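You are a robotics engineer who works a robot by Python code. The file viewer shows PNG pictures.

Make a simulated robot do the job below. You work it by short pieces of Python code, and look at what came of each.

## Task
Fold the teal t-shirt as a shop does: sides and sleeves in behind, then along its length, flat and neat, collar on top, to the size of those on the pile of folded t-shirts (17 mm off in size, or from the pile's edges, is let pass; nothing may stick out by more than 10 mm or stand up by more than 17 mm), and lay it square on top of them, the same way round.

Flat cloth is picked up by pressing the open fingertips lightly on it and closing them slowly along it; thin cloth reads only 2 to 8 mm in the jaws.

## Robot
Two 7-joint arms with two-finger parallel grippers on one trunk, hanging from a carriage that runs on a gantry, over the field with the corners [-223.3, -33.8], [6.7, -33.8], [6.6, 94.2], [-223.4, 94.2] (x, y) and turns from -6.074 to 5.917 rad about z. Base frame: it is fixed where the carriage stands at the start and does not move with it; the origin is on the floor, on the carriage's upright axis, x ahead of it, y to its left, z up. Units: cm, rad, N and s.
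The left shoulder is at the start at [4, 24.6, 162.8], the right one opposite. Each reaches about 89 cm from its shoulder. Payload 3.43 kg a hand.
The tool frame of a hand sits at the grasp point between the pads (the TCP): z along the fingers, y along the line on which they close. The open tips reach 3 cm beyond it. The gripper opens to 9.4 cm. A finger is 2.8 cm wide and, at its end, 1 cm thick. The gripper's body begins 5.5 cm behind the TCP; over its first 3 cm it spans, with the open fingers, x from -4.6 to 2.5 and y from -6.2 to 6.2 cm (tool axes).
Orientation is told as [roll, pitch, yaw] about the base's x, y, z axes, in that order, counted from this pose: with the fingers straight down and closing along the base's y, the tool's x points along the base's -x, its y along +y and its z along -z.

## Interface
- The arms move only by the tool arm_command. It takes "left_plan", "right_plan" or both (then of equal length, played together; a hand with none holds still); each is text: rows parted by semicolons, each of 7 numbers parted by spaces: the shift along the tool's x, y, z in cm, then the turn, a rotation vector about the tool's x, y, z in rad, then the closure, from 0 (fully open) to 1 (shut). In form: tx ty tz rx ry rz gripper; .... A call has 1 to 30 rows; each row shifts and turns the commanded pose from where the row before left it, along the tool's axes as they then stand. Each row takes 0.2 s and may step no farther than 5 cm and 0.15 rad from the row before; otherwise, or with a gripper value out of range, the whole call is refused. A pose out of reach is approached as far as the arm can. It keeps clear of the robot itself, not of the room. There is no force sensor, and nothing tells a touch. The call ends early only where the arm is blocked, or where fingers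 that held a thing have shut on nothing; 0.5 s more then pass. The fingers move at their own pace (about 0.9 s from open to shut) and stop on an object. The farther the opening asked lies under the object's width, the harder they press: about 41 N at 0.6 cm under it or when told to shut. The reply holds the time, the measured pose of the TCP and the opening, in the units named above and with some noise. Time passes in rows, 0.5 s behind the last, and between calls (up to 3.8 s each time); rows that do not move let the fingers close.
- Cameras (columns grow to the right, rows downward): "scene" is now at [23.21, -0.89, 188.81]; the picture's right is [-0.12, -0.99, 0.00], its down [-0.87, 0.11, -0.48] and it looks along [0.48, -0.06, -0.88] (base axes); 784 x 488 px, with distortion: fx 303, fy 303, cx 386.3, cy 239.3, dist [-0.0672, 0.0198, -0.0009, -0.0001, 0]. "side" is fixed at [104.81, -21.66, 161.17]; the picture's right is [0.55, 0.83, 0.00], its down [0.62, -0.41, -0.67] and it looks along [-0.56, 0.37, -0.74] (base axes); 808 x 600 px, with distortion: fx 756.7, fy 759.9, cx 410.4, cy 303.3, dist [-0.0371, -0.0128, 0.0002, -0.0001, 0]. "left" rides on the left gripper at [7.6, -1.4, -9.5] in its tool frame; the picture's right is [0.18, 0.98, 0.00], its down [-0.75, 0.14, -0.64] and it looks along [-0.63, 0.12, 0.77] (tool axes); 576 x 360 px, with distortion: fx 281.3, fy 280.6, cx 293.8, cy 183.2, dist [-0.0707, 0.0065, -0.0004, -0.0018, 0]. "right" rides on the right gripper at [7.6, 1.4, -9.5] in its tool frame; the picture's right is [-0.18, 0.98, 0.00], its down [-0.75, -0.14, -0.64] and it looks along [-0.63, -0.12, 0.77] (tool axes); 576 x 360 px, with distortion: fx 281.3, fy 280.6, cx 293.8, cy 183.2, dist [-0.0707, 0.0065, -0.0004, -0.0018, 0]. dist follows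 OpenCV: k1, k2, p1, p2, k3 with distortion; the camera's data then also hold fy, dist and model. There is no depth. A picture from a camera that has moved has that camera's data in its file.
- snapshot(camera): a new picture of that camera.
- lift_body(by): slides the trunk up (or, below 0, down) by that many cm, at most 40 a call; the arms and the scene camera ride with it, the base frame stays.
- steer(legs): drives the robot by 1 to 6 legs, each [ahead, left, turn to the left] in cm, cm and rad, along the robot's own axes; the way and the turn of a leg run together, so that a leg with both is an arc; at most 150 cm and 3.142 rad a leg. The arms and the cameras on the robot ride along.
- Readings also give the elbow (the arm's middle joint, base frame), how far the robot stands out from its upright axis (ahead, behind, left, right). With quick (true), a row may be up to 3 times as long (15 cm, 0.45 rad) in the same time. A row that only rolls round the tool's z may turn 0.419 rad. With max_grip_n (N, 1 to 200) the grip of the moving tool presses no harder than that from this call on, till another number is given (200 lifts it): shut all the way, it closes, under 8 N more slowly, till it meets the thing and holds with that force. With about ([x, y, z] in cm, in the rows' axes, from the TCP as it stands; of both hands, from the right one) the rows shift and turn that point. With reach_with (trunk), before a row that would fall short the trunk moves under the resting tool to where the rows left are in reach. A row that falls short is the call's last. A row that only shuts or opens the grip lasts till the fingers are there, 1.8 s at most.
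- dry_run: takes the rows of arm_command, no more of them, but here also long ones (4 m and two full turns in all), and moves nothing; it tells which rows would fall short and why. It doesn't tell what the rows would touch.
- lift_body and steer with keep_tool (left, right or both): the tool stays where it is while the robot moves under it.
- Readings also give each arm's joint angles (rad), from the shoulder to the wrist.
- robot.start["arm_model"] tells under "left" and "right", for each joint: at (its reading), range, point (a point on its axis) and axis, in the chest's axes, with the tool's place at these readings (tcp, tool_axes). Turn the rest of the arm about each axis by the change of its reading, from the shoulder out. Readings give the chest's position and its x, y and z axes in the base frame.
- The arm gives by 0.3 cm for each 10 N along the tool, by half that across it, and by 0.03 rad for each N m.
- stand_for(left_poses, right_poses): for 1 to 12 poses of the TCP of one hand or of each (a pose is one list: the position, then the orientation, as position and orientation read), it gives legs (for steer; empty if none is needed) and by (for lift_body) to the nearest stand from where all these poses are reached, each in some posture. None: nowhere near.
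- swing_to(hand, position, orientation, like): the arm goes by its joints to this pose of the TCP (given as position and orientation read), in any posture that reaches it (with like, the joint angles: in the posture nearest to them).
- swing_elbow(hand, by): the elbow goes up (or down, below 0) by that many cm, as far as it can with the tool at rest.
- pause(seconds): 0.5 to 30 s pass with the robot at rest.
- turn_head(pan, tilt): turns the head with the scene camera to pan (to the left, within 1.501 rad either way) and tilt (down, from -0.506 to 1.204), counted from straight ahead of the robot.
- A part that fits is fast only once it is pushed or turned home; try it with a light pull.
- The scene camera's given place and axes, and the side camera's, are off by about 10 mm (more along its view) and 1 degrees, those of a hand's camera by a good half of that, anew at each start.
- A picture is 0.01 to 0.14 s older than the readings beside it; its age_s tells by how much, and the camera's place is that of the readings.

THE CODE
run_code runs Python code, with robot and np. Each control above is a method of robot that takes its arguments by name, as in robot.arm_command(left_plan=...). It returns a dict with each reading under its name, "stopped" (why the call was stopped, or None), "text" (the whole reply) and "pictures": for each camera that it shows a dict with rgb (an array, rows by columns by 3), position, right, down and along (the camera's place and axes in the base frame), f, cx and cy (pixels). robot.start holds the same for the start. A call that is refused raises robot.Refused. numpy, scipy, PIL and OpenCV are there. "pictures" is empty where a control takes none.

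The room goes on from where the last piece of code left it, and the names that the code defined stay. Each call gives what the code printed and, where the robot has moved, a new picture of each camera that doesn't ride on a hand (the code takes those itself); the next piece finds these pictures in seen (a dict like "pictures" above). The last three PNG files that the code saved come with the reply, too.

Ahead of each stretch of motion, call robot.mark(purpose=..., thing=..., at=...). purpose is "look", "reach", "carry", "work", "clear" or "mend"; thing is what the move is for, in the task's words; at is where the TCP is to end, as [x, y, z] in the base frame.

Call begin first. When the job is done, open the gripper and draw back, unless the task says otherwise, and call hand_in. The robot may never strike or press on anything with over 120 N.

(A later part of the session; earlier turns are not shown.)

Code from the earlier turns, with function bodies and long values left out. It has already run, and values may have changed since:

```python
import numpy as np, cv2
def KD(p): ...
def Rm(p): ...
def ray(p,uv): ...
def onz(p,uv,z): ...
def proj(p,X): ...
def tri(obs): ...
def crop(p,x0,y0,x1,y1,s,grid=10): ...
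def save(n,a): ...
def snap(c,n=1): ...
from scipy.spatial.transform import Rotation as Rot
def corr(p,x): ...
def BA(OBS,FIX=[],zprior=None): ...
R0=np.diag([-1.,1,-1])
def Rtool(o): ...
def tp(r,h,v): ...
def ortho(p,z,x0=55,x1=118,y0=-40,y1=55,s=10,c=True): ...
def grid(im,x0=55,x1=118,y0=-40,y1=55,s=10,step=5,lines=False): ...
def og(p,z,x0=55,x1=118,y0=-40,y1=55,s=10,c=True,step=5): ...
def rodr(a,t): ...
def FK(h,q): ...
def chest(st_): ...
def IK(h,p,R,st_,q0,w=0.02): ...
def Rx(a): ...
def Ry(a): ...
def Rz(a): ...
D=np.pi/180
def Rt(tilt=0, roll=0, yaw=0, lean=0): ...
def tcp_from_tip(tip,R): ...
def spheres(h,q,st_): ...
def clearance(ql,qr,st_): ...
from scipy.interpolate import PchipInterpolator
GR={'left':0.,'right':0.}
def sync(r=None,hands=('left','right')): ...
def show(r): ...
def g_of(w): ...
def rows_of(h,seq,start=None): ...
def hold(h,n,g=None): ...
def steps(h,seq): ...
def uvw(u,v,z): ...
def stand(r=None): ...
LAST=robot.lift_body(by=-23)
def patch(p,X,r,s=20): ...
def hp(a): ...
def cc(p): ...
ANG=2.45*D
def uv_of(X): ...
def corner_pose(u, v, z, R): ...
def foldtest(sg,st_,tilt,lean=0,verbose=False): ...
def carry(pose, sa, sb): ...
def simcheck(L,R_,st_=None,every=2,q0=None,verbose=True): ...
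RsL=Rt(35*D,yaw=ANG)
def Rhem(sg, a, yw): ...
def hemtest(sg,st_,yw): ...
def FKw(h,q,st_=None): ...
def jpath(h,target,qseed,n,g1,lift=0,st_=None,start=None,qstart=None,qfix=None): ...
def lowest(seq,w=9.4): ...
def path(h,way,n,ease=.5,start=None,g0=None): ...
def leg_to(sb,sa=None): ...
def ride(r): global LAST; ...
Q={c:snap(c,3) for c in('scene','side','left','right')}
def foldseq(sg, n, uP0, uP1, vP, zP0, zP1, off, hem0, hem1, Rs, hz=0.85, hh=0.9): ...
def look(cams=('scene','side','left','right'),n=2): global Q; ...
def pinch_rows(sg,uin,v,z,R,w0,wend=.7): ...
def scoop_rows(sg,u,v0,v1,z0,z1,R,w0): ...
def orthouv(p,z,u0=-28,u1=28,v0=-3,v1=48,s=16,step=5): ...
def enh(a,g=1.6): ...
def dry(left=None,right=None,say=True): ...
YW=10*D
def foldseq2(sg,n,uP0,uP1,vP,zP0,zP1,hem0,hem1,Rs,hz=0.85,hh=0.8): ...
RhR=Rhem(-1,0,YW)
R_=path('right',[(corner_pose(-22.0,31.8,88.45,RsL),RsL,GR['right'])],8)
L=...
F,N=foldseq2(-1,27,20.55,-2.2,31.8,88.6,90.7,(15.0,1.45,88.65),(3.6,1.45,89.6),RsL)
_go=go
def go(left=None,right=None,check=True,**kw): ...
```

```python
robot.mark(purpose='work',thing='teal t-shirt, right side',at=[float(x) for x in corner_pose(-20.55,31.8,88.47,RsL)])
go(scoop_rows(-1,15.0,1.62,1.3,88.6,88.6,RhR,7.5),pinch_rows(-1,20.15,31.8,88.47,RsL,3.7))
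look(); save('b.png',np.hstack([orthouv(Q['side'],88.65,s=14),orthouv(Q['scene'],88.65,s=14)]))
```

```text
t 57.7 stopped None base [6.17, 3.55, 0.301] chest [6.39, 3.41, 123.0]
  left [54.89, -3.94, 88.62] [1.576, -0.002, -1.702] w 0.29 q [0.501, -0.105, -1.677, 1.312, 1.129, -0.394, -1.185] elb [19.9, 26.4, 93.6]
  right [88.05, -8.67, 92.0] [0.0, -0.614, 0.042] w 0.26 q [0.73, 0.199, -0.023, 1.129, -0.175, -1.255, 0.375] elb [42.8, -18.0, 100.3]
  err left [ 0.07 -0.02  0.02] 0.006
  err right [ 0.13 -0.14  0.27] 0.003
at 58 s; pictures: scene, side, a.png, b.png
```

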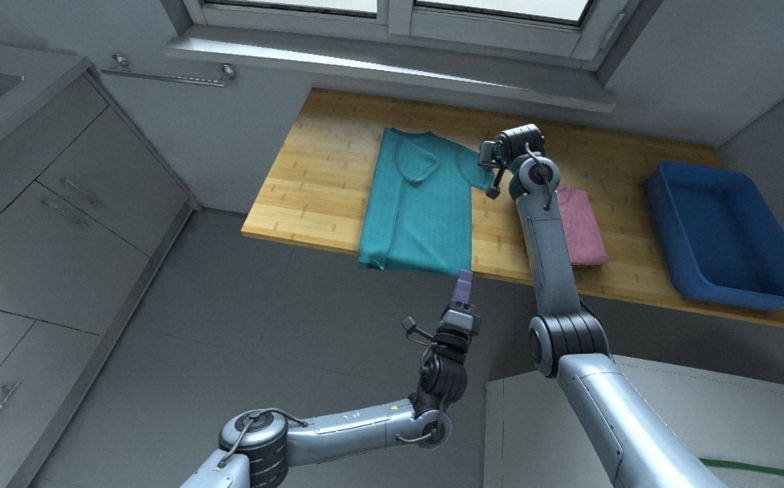

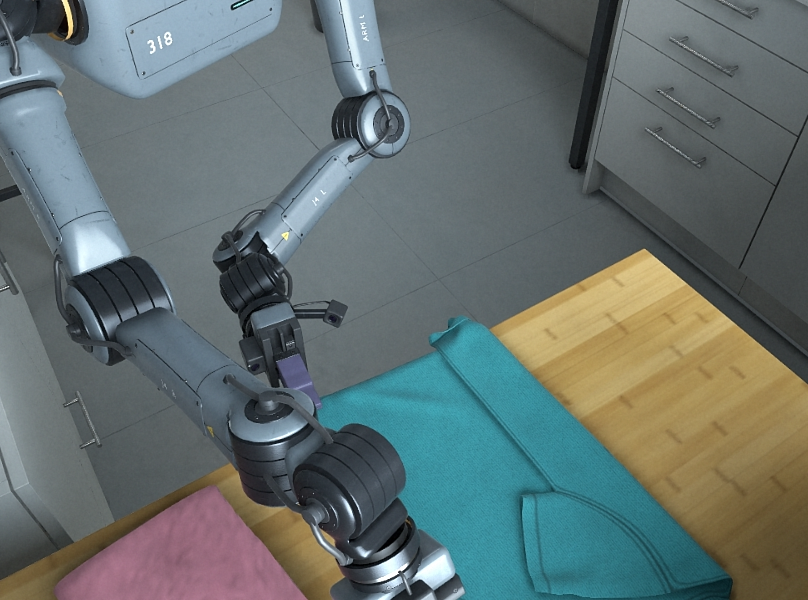

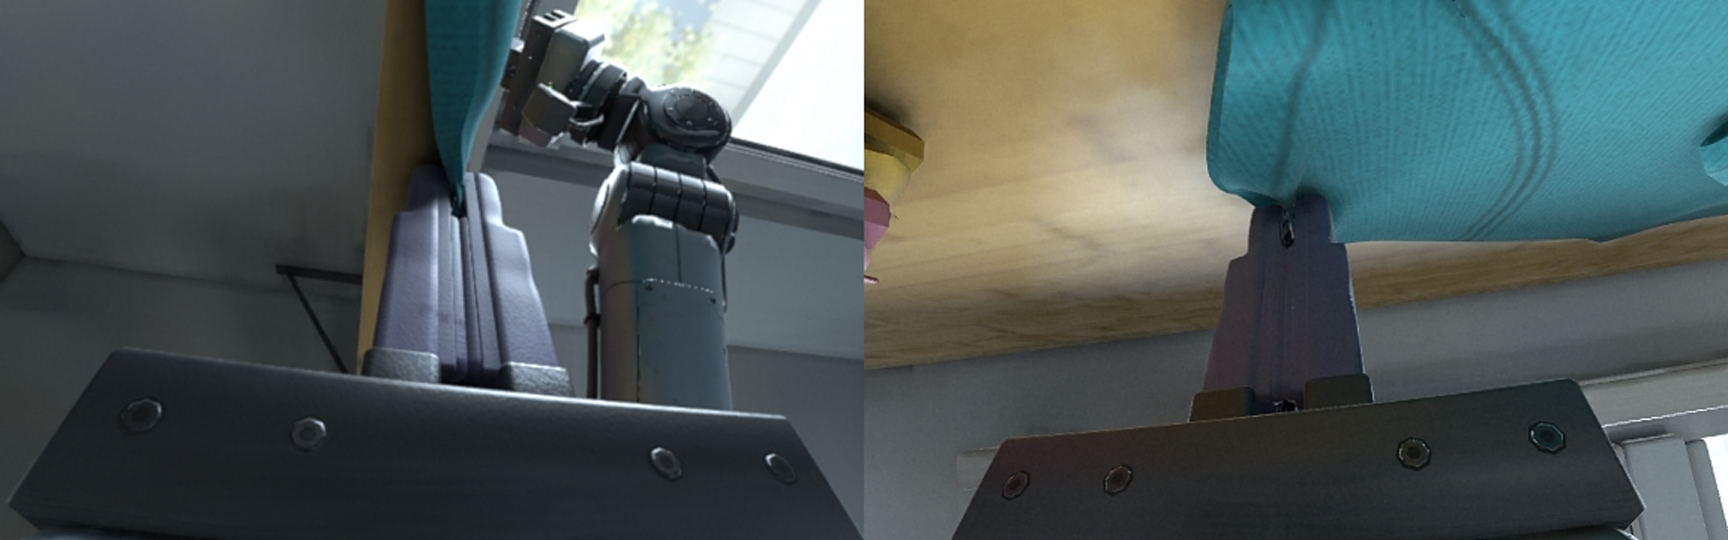

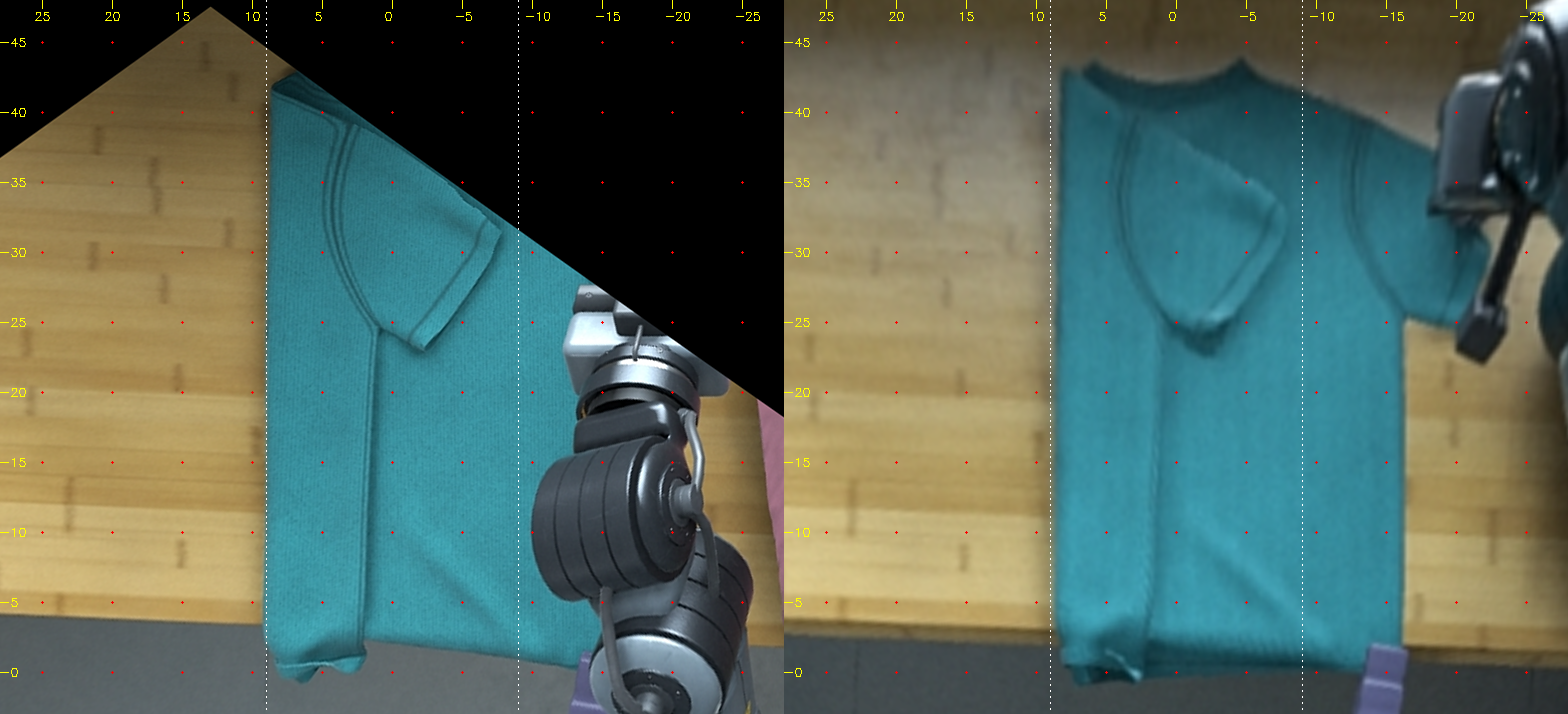

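```python
N,F=foldseq2(-1,27,20.6,-2.0,31.8,88.65,90.7,(15.0,1.3,88.62),(3.7,1.3,89.6),RsL)[::-1]
print(steps('left',N),steps('right',F))
robot.mark(purpose='work',thing='teal t-shirt, right side',at=[float(x) for x in F[-1][0]])
go(N[:24],F[:24]); print(uv_of(tp(LAST,'right',(1.4,0,3))),tp(LAST,'right',(1.4,0,3)),uv_of(tp(LAST,'left',(0,0,3))),tp(LAST,'left',(0,0,3)))
look(); save('b.png',np.hstack([orthouv(Q['side'],89.2,s=14),orthouv(Q['scene'],89.2,s=14)]))
```

```text
(np.float64(0.67), 0.145) (np.float64(1.55), 0)
t 63.1 stopped None base [6.17, 3.54, 0.301] chest [6.33, 3.41, 123.04]
  left [54.41, 5.79, 90.43] [-1.616, -0.267, 1.793] w 0.29 q [0.161, -0.133, -1.229, 1.44, 1.143, -0.073, 1.306] elb [11.2, 22.9, 90.4]
  right [87.1, 12.1, 95.61] [0.002, -0.609, 0.042] w 0.26 q [1.023, -0.037, -0.387, 0.759, 0.024, -1.223, 0.557] elb [45.7, -7.6, 107.9]
  err left [ 0.01 -0.01  0.04] 0.004
  err right [ 0.06 -0.05  0.06] 0.003
[ 0.14835474 31.8525358 ] [87.6670778  12.12983657 92.34847696] [-4.26432346  1.31004389] [57.34113571  6.41557568 90.56076134]
at 63 s; pictures: scene, side, a.png, b.png
```

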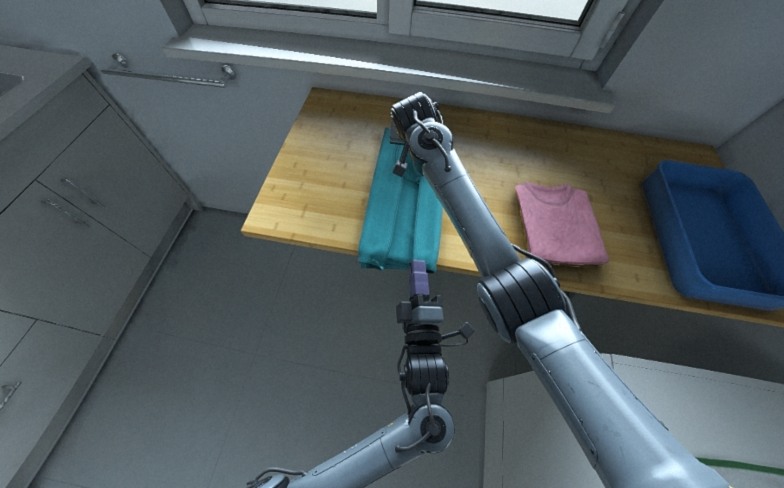

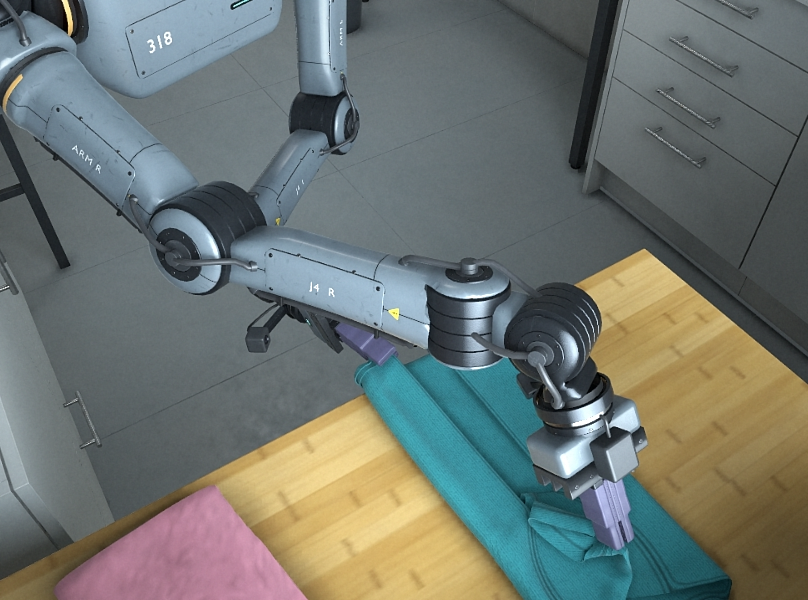

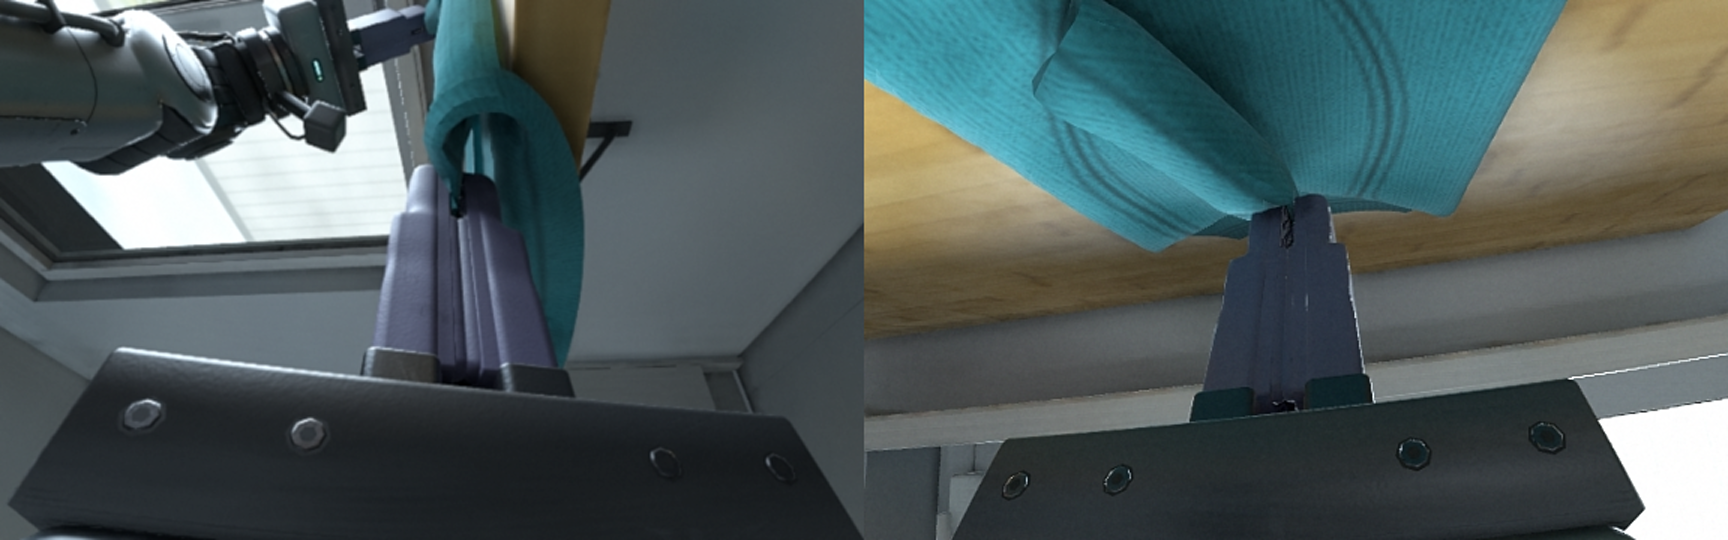

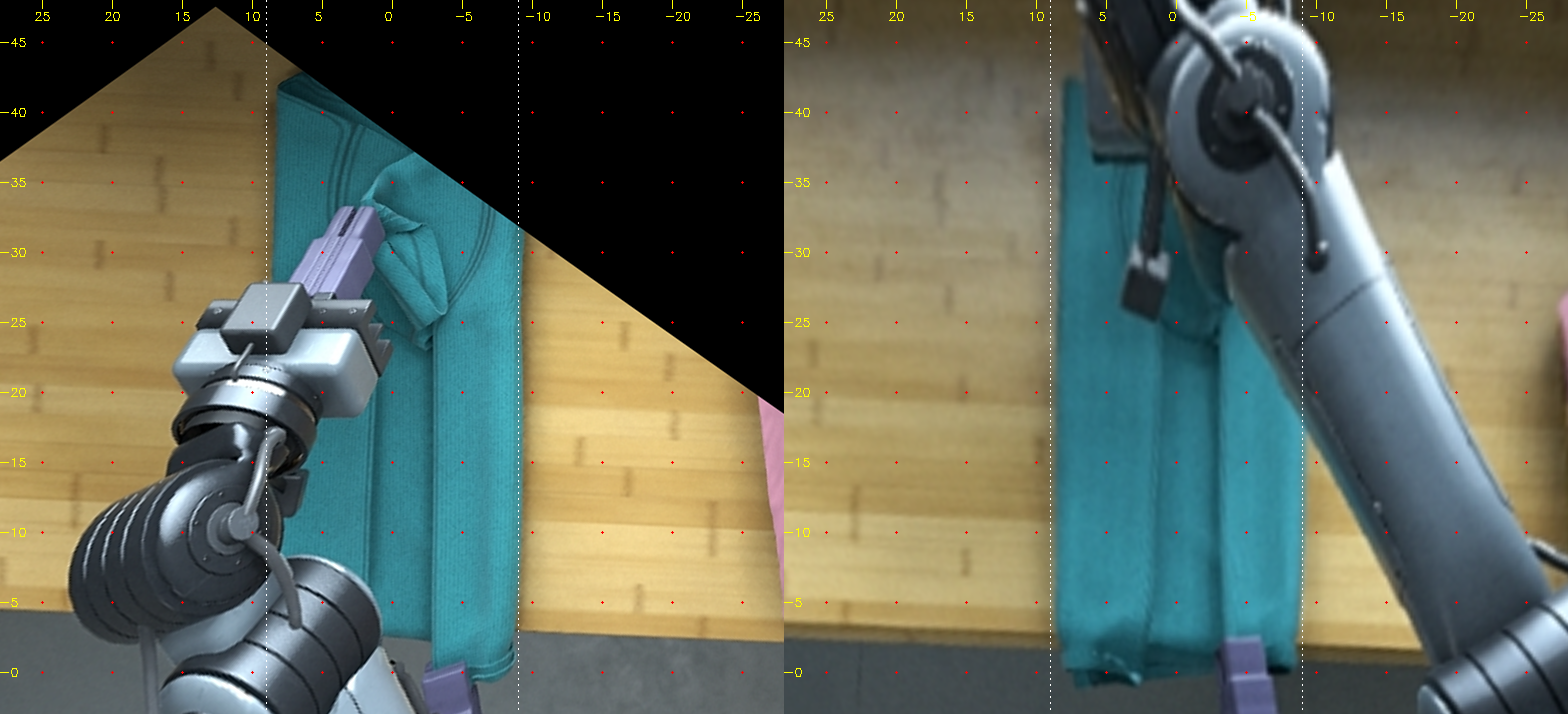

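```python
Re=Rhem(-1,np.pi,YW)
F=path('right',[(corner_pose(2.3,31.8,90.8,RsL),RsL,1)],4,ease=.3); N=path('left',[(tcp_from_tip(uvw(-3.7,1.3,89.7),Re),Re,1)],4,ease=.3)
go(N,F)
look(); save('b.png',np.hstack([orthouv(Q['side'],89.2,s=14),orthouv(Q['scene'],89.2,s=14)])); save('c.png',enh(crop(Q['side'],480,450,750,600,6,20)))
```

```text
t 64.5 stopped None base [6.17, 3.55, 0.301] chest [6.33, 3.43, 122.96]
  left [54.31, 6.34, 89.71] [-1.576, -0.002, 1.787] w 0.29 q [0.12, -0.136, -1.18, 1.468, 1.103, -0.08, 1.536] elb [10.1, 22.6, 90.2]
  right [87.01, 14.23, 94.09] [0.002, -0.609, 0.042] w 0.26 q [1.066, -0.086, -0.414, 0.627, 0.045, -1.15, 0.576] elb [45.7, -5.9, 109.2]
  err left [-0.07  0.01  0.01] 0.006
  err right [ 0.06 -0.02  0.03] 0.003
at 64 s; pictures: scene, side, a.png, b.png, c.png
```

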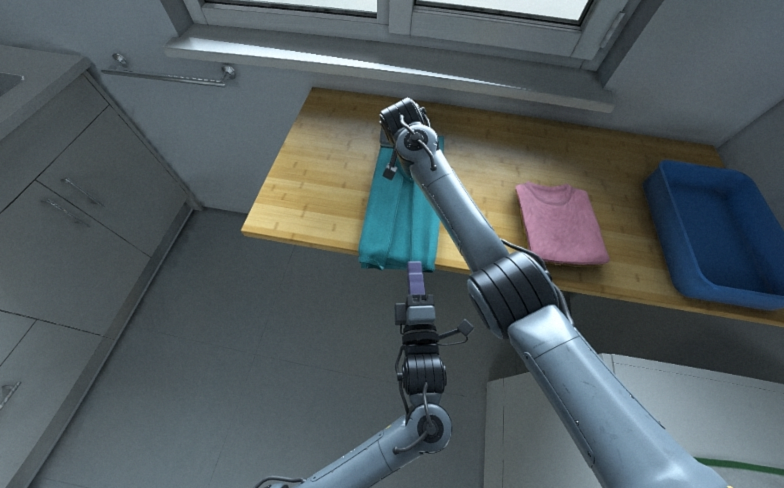

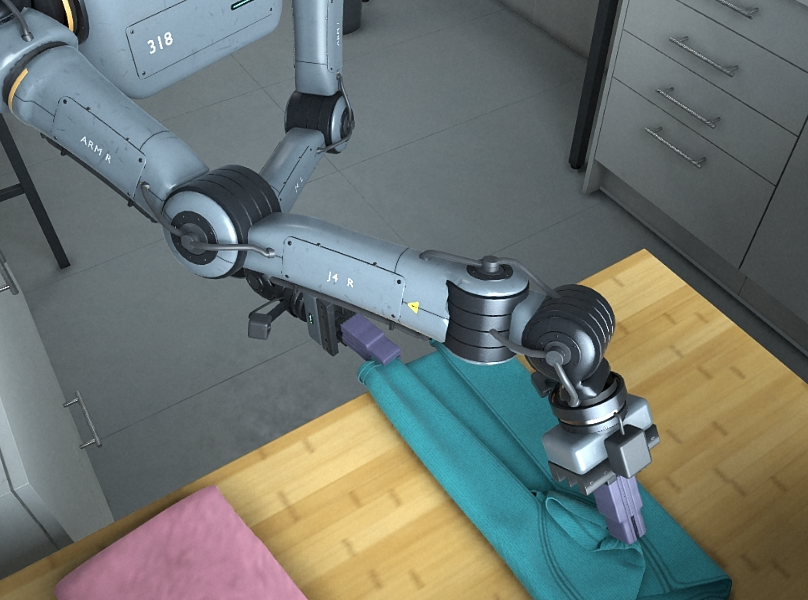

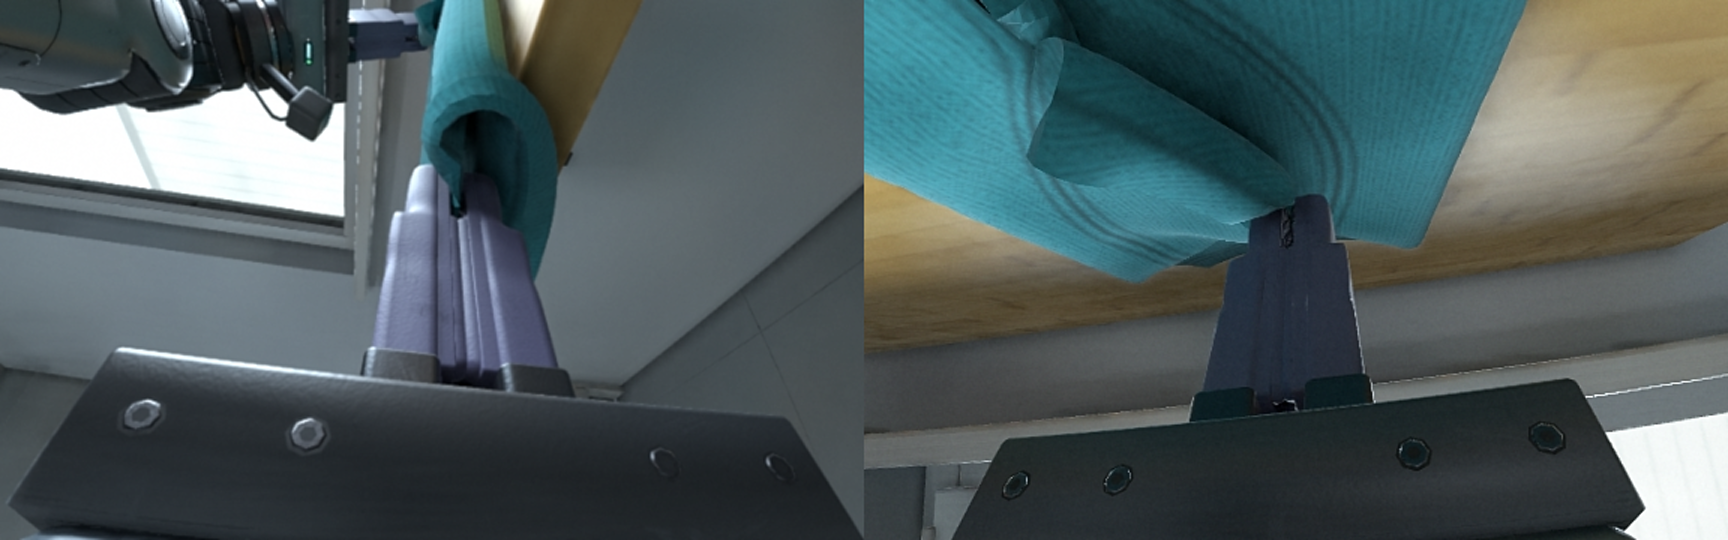

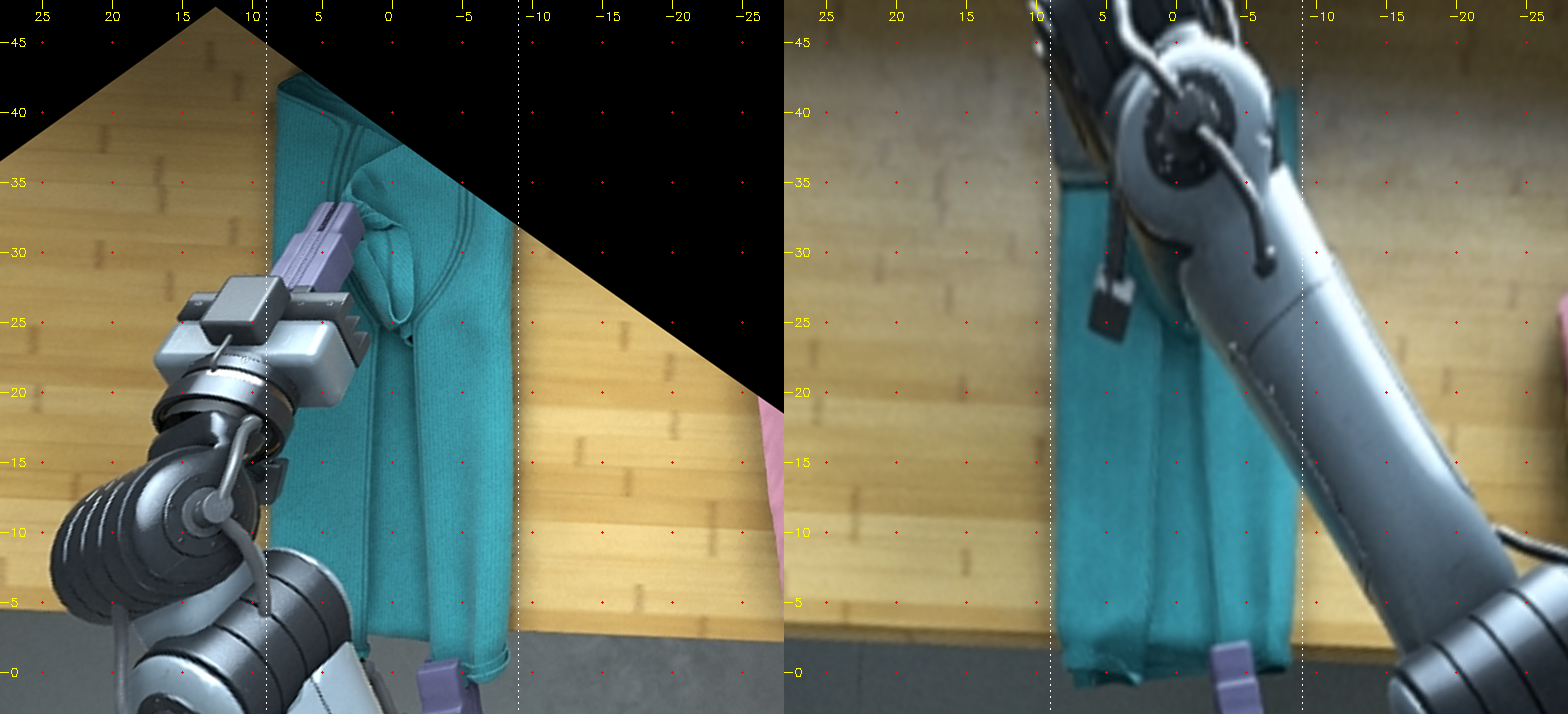

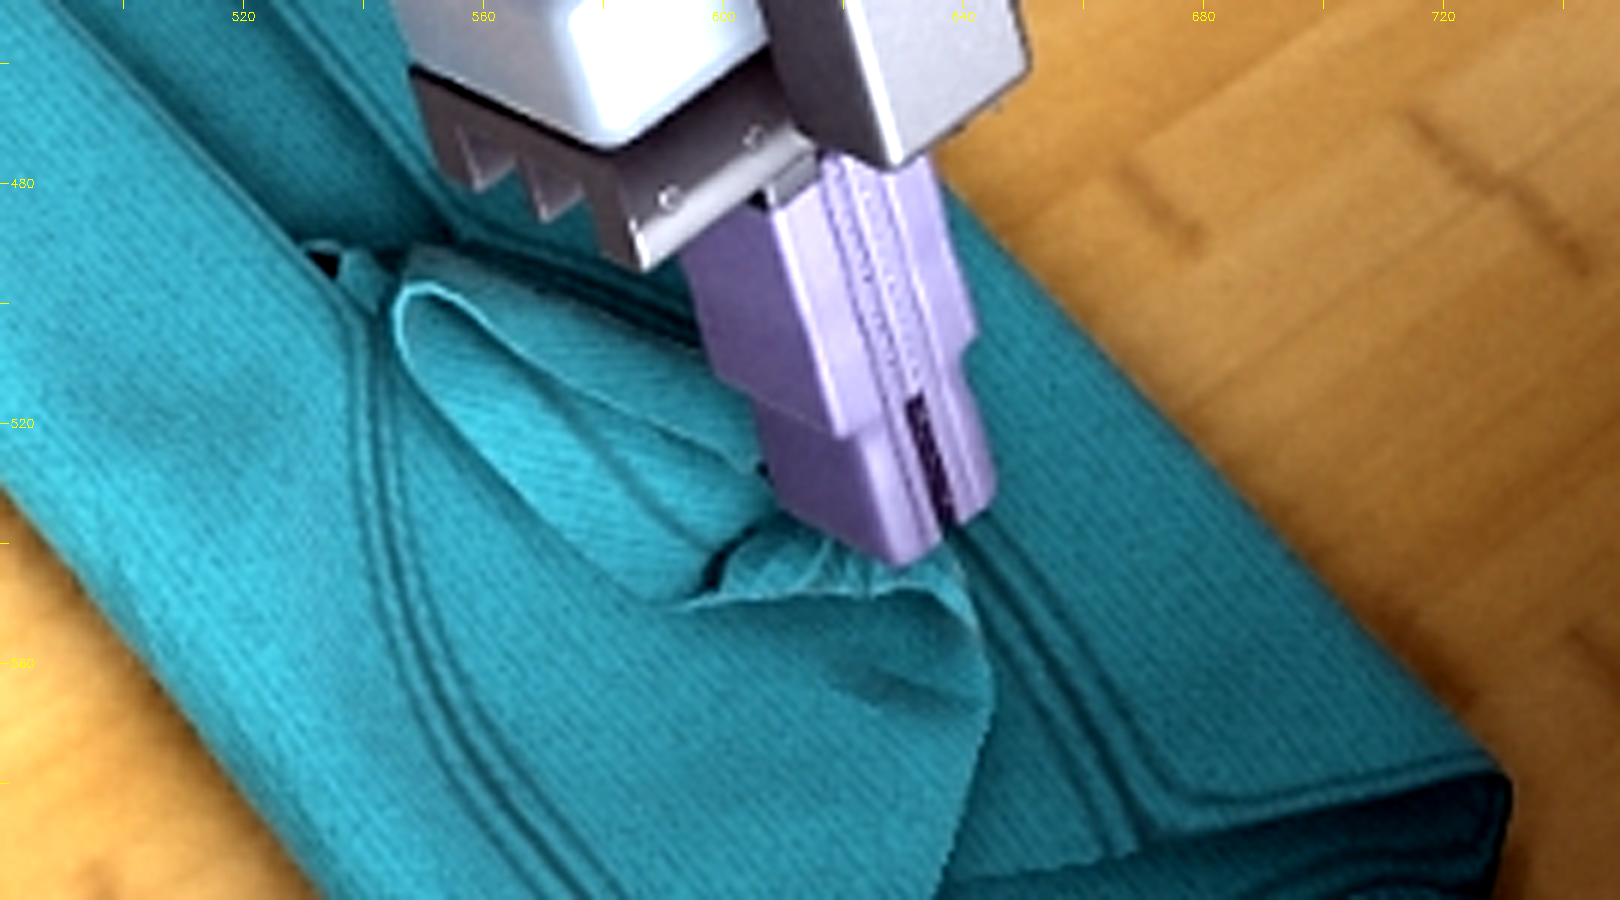

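```python
robot.mark(purpose='clear',thing='teal t-shirt, right side',at=[float(x) for x in corner_pose(-2,29,95,RsL)])
g3=g_of(3.2); g2=g_of(2.4)
F=hold('right',4,g3)+path('right',[(corner_pose(2.6,31.6,93.0,RsL),RsL,g3,.45),(corner_pose(-2.5,29,95.5,RsL),RsL,g3,1)],8,g0=g3)
p1=tcp_from_tip(uvw(-3.7,1.3,90.2),Re)
N=hold('left',2,g2)+path('left',[(p1,Re,g2)],3,g0=g2)+path('left',[(p1-4.5*Re[:,2],Re,g2)],7,start=(p1,Re),g0=g2)
go(N,F)
look(n=3); save('b.png',np.hstack([orthouv(Q['side'],89.2,s=14),orthouv(Q['scene'],89.2,s=14)])); save('c.png',enh(crop(Q['side'],480,450,750,600,6,20)))
```

```text
t 68.2 stopped None base [6.17, 3.54, 0.301] chest [6.33, 3.43, 122.96]
  left [49.99, 5.35, 90.2] [-1.576, -0.002, 1.787] w 2.39 q [0.037, -0.106, -1.236, 1.573, 1.157, -0.042, 1.464] elb [7.0, 22.6, 89.6]
  right [84.36, 9.34, 98.78] [0.002, -0.609, 0.042] w 3.15 q [0.902, 0.03, -0.358, 1.086, 0.021, -1.414, 0.522] elb [44.5, -10.5, 104.2]
  err left [ 0.01 -0.01  0.  ] 0.006
  err right [0.   0.   0.02] 0.003
at 68 s; pictures: scene, side, a.png, b.png, c.png
```

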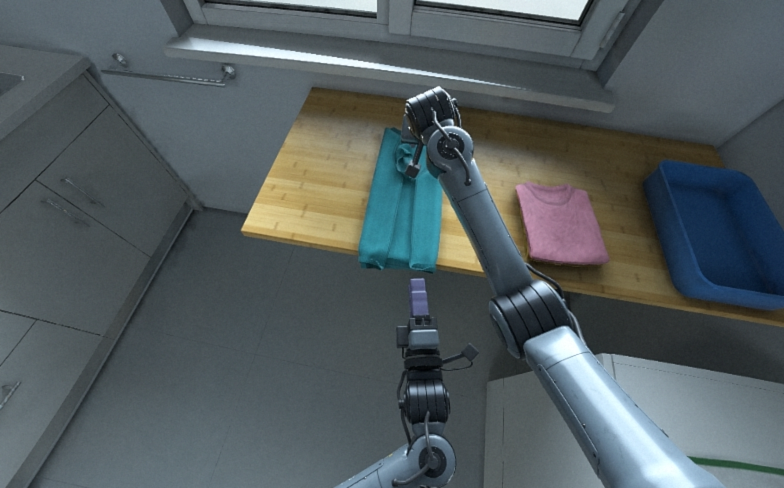

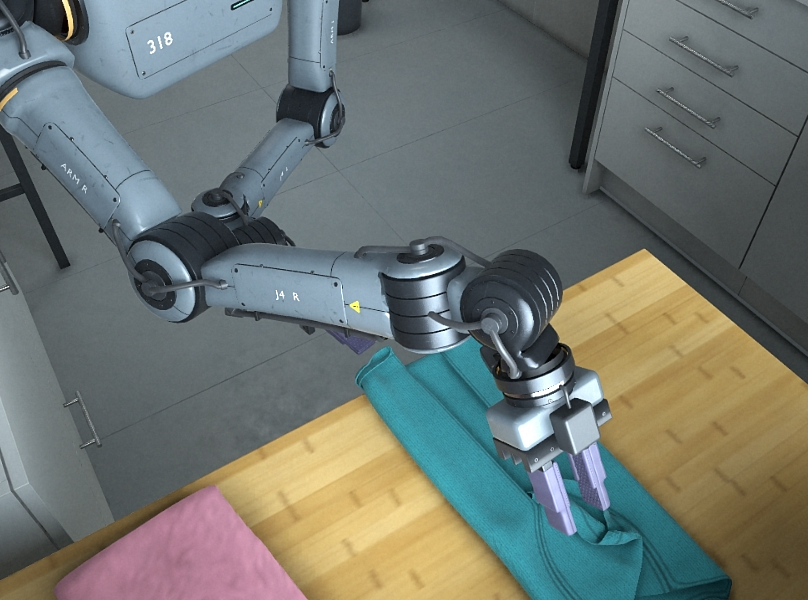

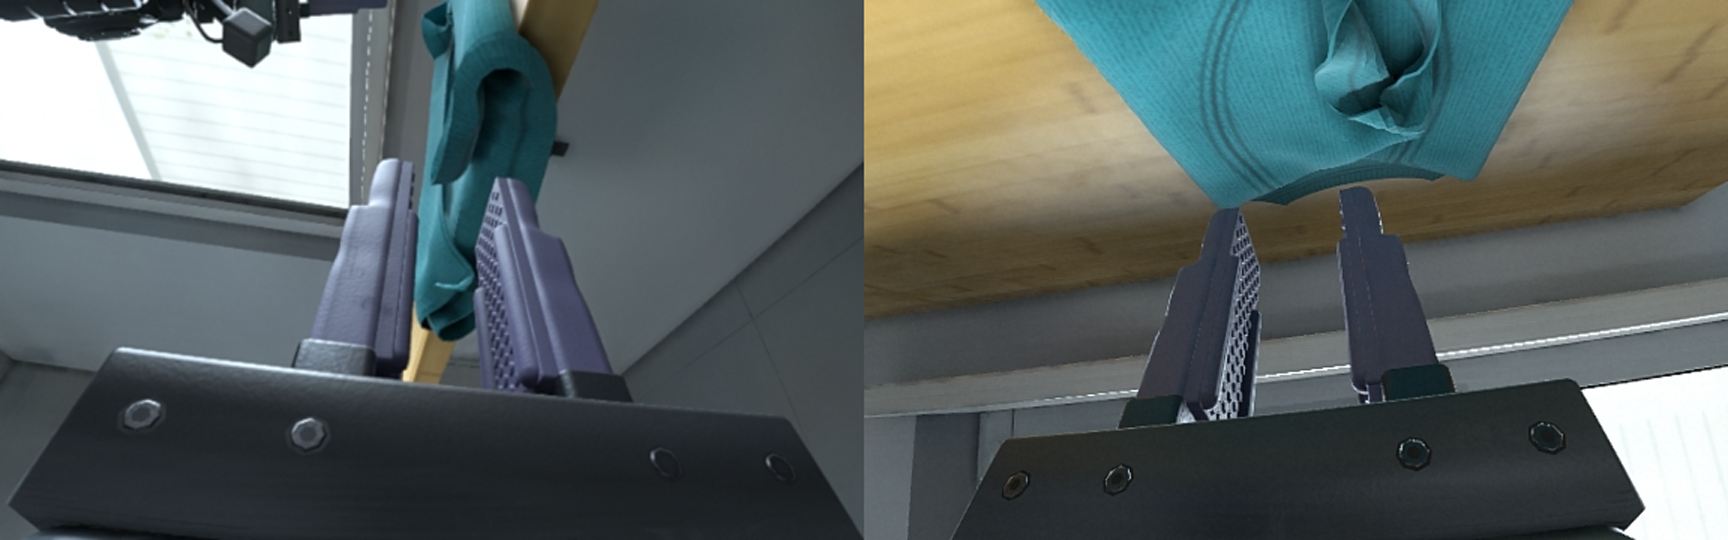

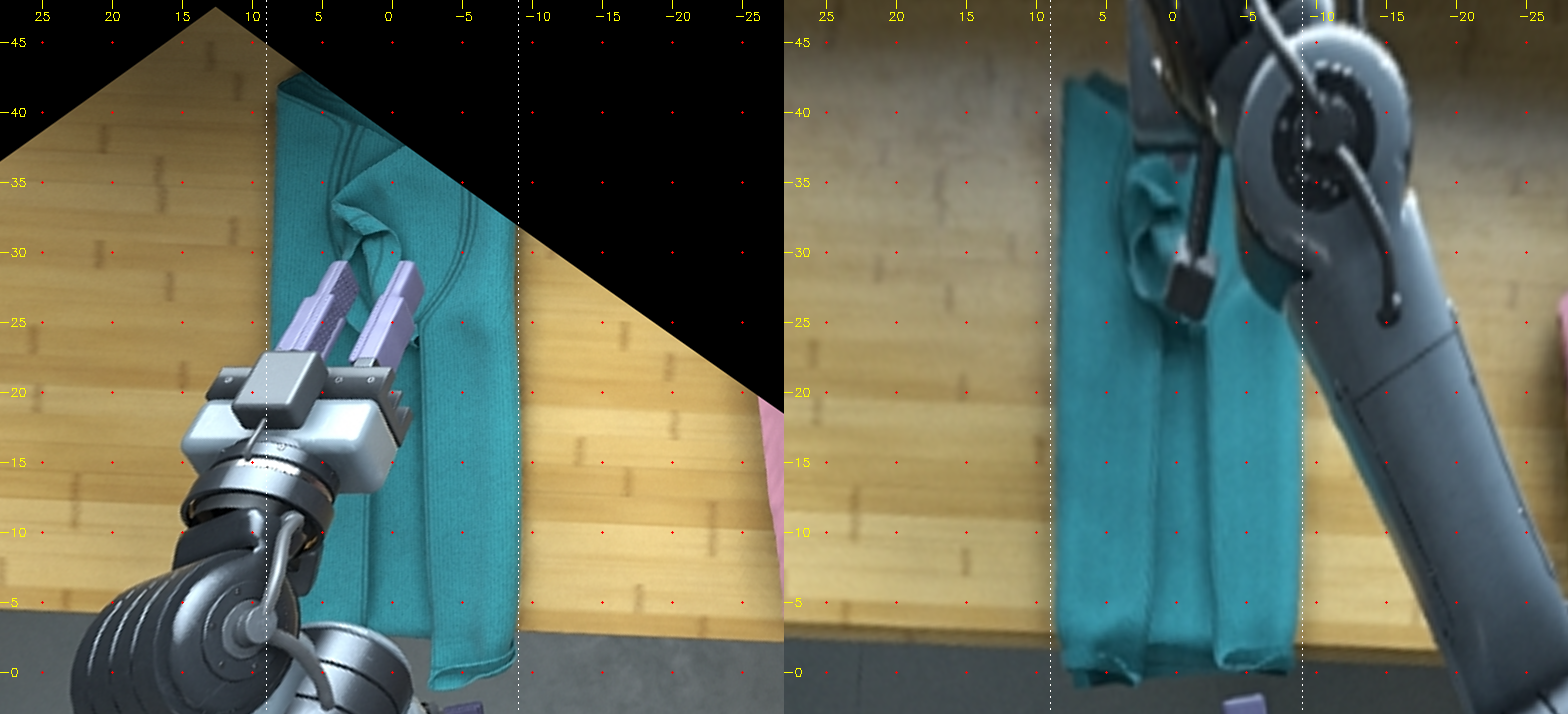

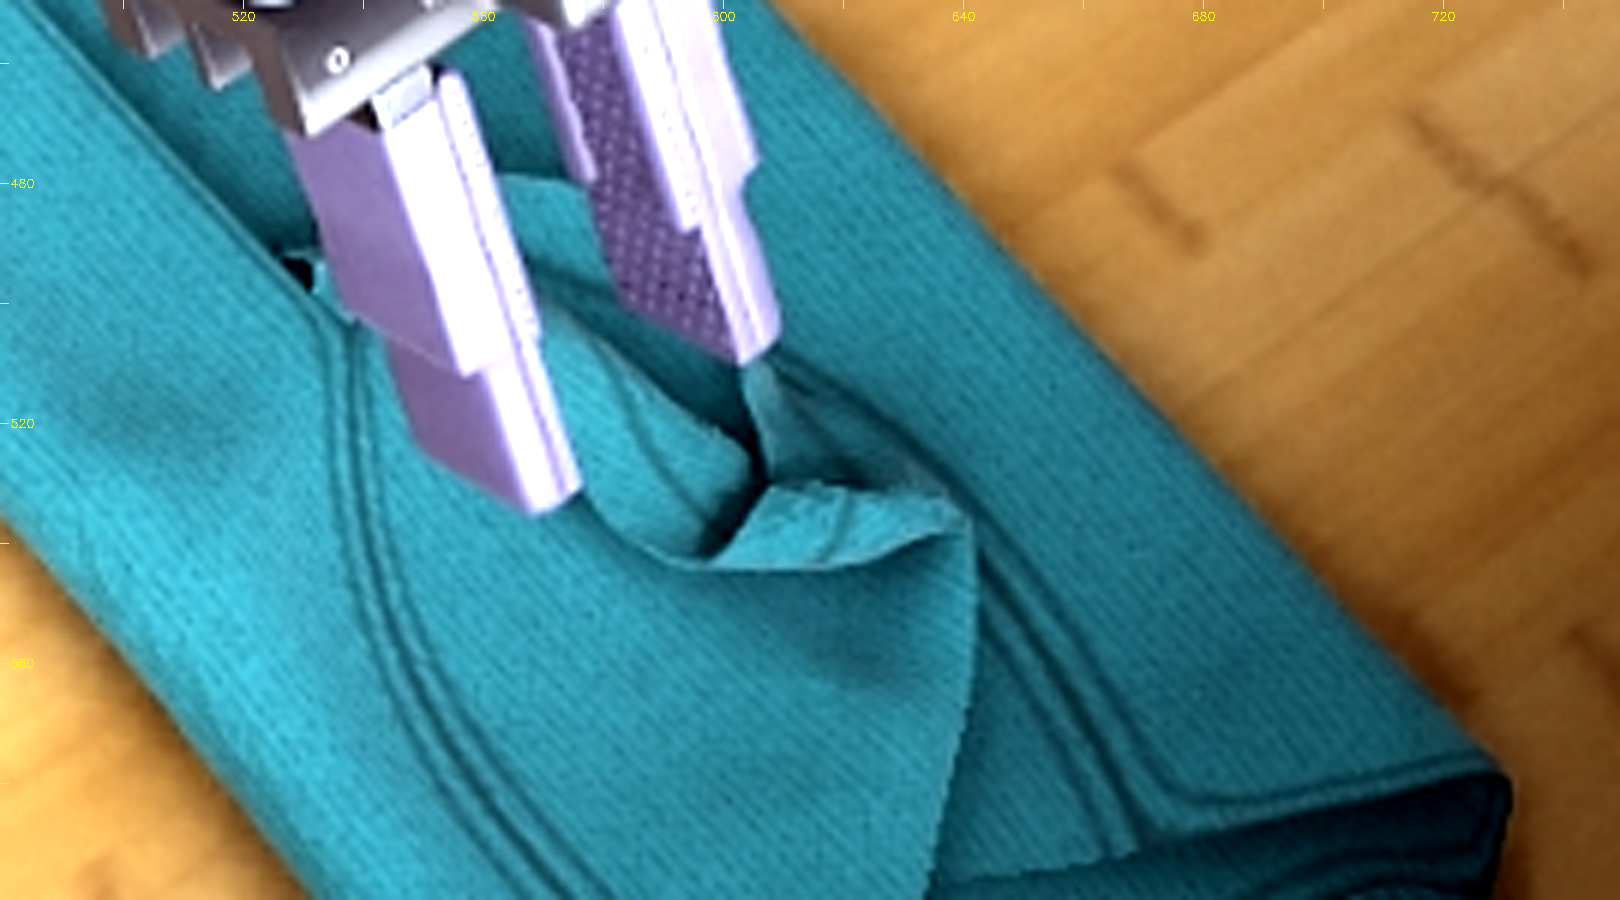

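```python
save('a.png',enh(crop(Q['right'],200,0,440,150,7,20)))
for n,(l,s_) in dict(tip=((372,88),(641,537)),fold=((321,77),(594,544))).items():
    X,e=tri([(cc(Q['right']),l),(cc(Q['side']),s_)]); print(n,uv_of(X).round(1),X[2].round(2),e)
for z in(89.6,90.0,90.4): 
    save('b%d.png'%(z*10),np.hstack([enh(orthouv(Q[c],z,-10,10,22,44,25,2)) for c in('side','right')]))
save('b.png',np.vstack([np.hstack([enh(orthouv(Q[c],z,-10,10,24,42,25,2)) for z in(89.6,90.0,90.4)]) for c in('side','right')]))
Rs2=Rt(38*D,yaw=ANG)
L=path('right',[(corner_pose(-4,29.5,93,RsL),RsL,1),(corner_pose(-3.8,29.5,90.6,RsL),RsL,1)],6); e=L[-1]
L2=path('right',[(corner_pose(0,29.5,90.3,RsL),RsL,1),(corner_pose(4,29.3,90.2,Rs2),Rs2,1),(corner_pose(7.5,29,90.5,Rs2),Rs2,1),(corner_pose(8.5,27.5,94,Rs2),Rs2,1)],16,start=e[:2],g0=1,ease=.3)
dry(None,L+L2); simcheck(None,L+L2,every=7)
save('c.png',enh(crop(Q['left'],240,0,400,240,5,20)))
```

```text
tip [ 3.3 34. ] 90.9 [array([0., 0.]), array([-0.,  0.])]
fold [-0.4 31.8] 90.65 [array([-5.7, -1.7]), array([ 3.3, -1.9])]
every row is in reach
0 [ 0.04 -0.11 -1.23  1.57  1.16 -0.05  1.46] 0.0 [ 0.9   0.04 -0.35  1.09  0.02 -1.4   0.52] 0.0 cl 7.5 elb [ 7. 23. 90.] [ 44. -11. 104.]
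7 [ 0.04 -0.11 -1.23  1.57  1.16 -0.05  1.46] 0.0 [ 0.87  0.03 -0.38  0.99  0.04 -1.29  0.54] 0.0 cl 6.8 elb [ 7. 23. 90.] [ 44. -10. 103.]
14 [ 0.04 -0.11 -1.23  1.57  1.16 -0.05  1.46] 0.0 [ 0.97 -0.09 -0.52  0.79  0.12 -1.19  0.61] 0.0 cl 7.8 elb [ 7. 23. 90.] [ 44.  -6. 106.]
21 [ 0.04 -0.11 -1.23  1.57  1.16 -0.05  1.46] 0.0 [ 1.01 -0.13 -0.56  0.82  0.15 -1.28  0.62] 0.0 cl 8.0 elb [ 7. 23. 90.] [ 44.  -4. 108.]
min clearance 6.6
at 68 s; pictures: scene, side, b904.png, b.png, c.png
```

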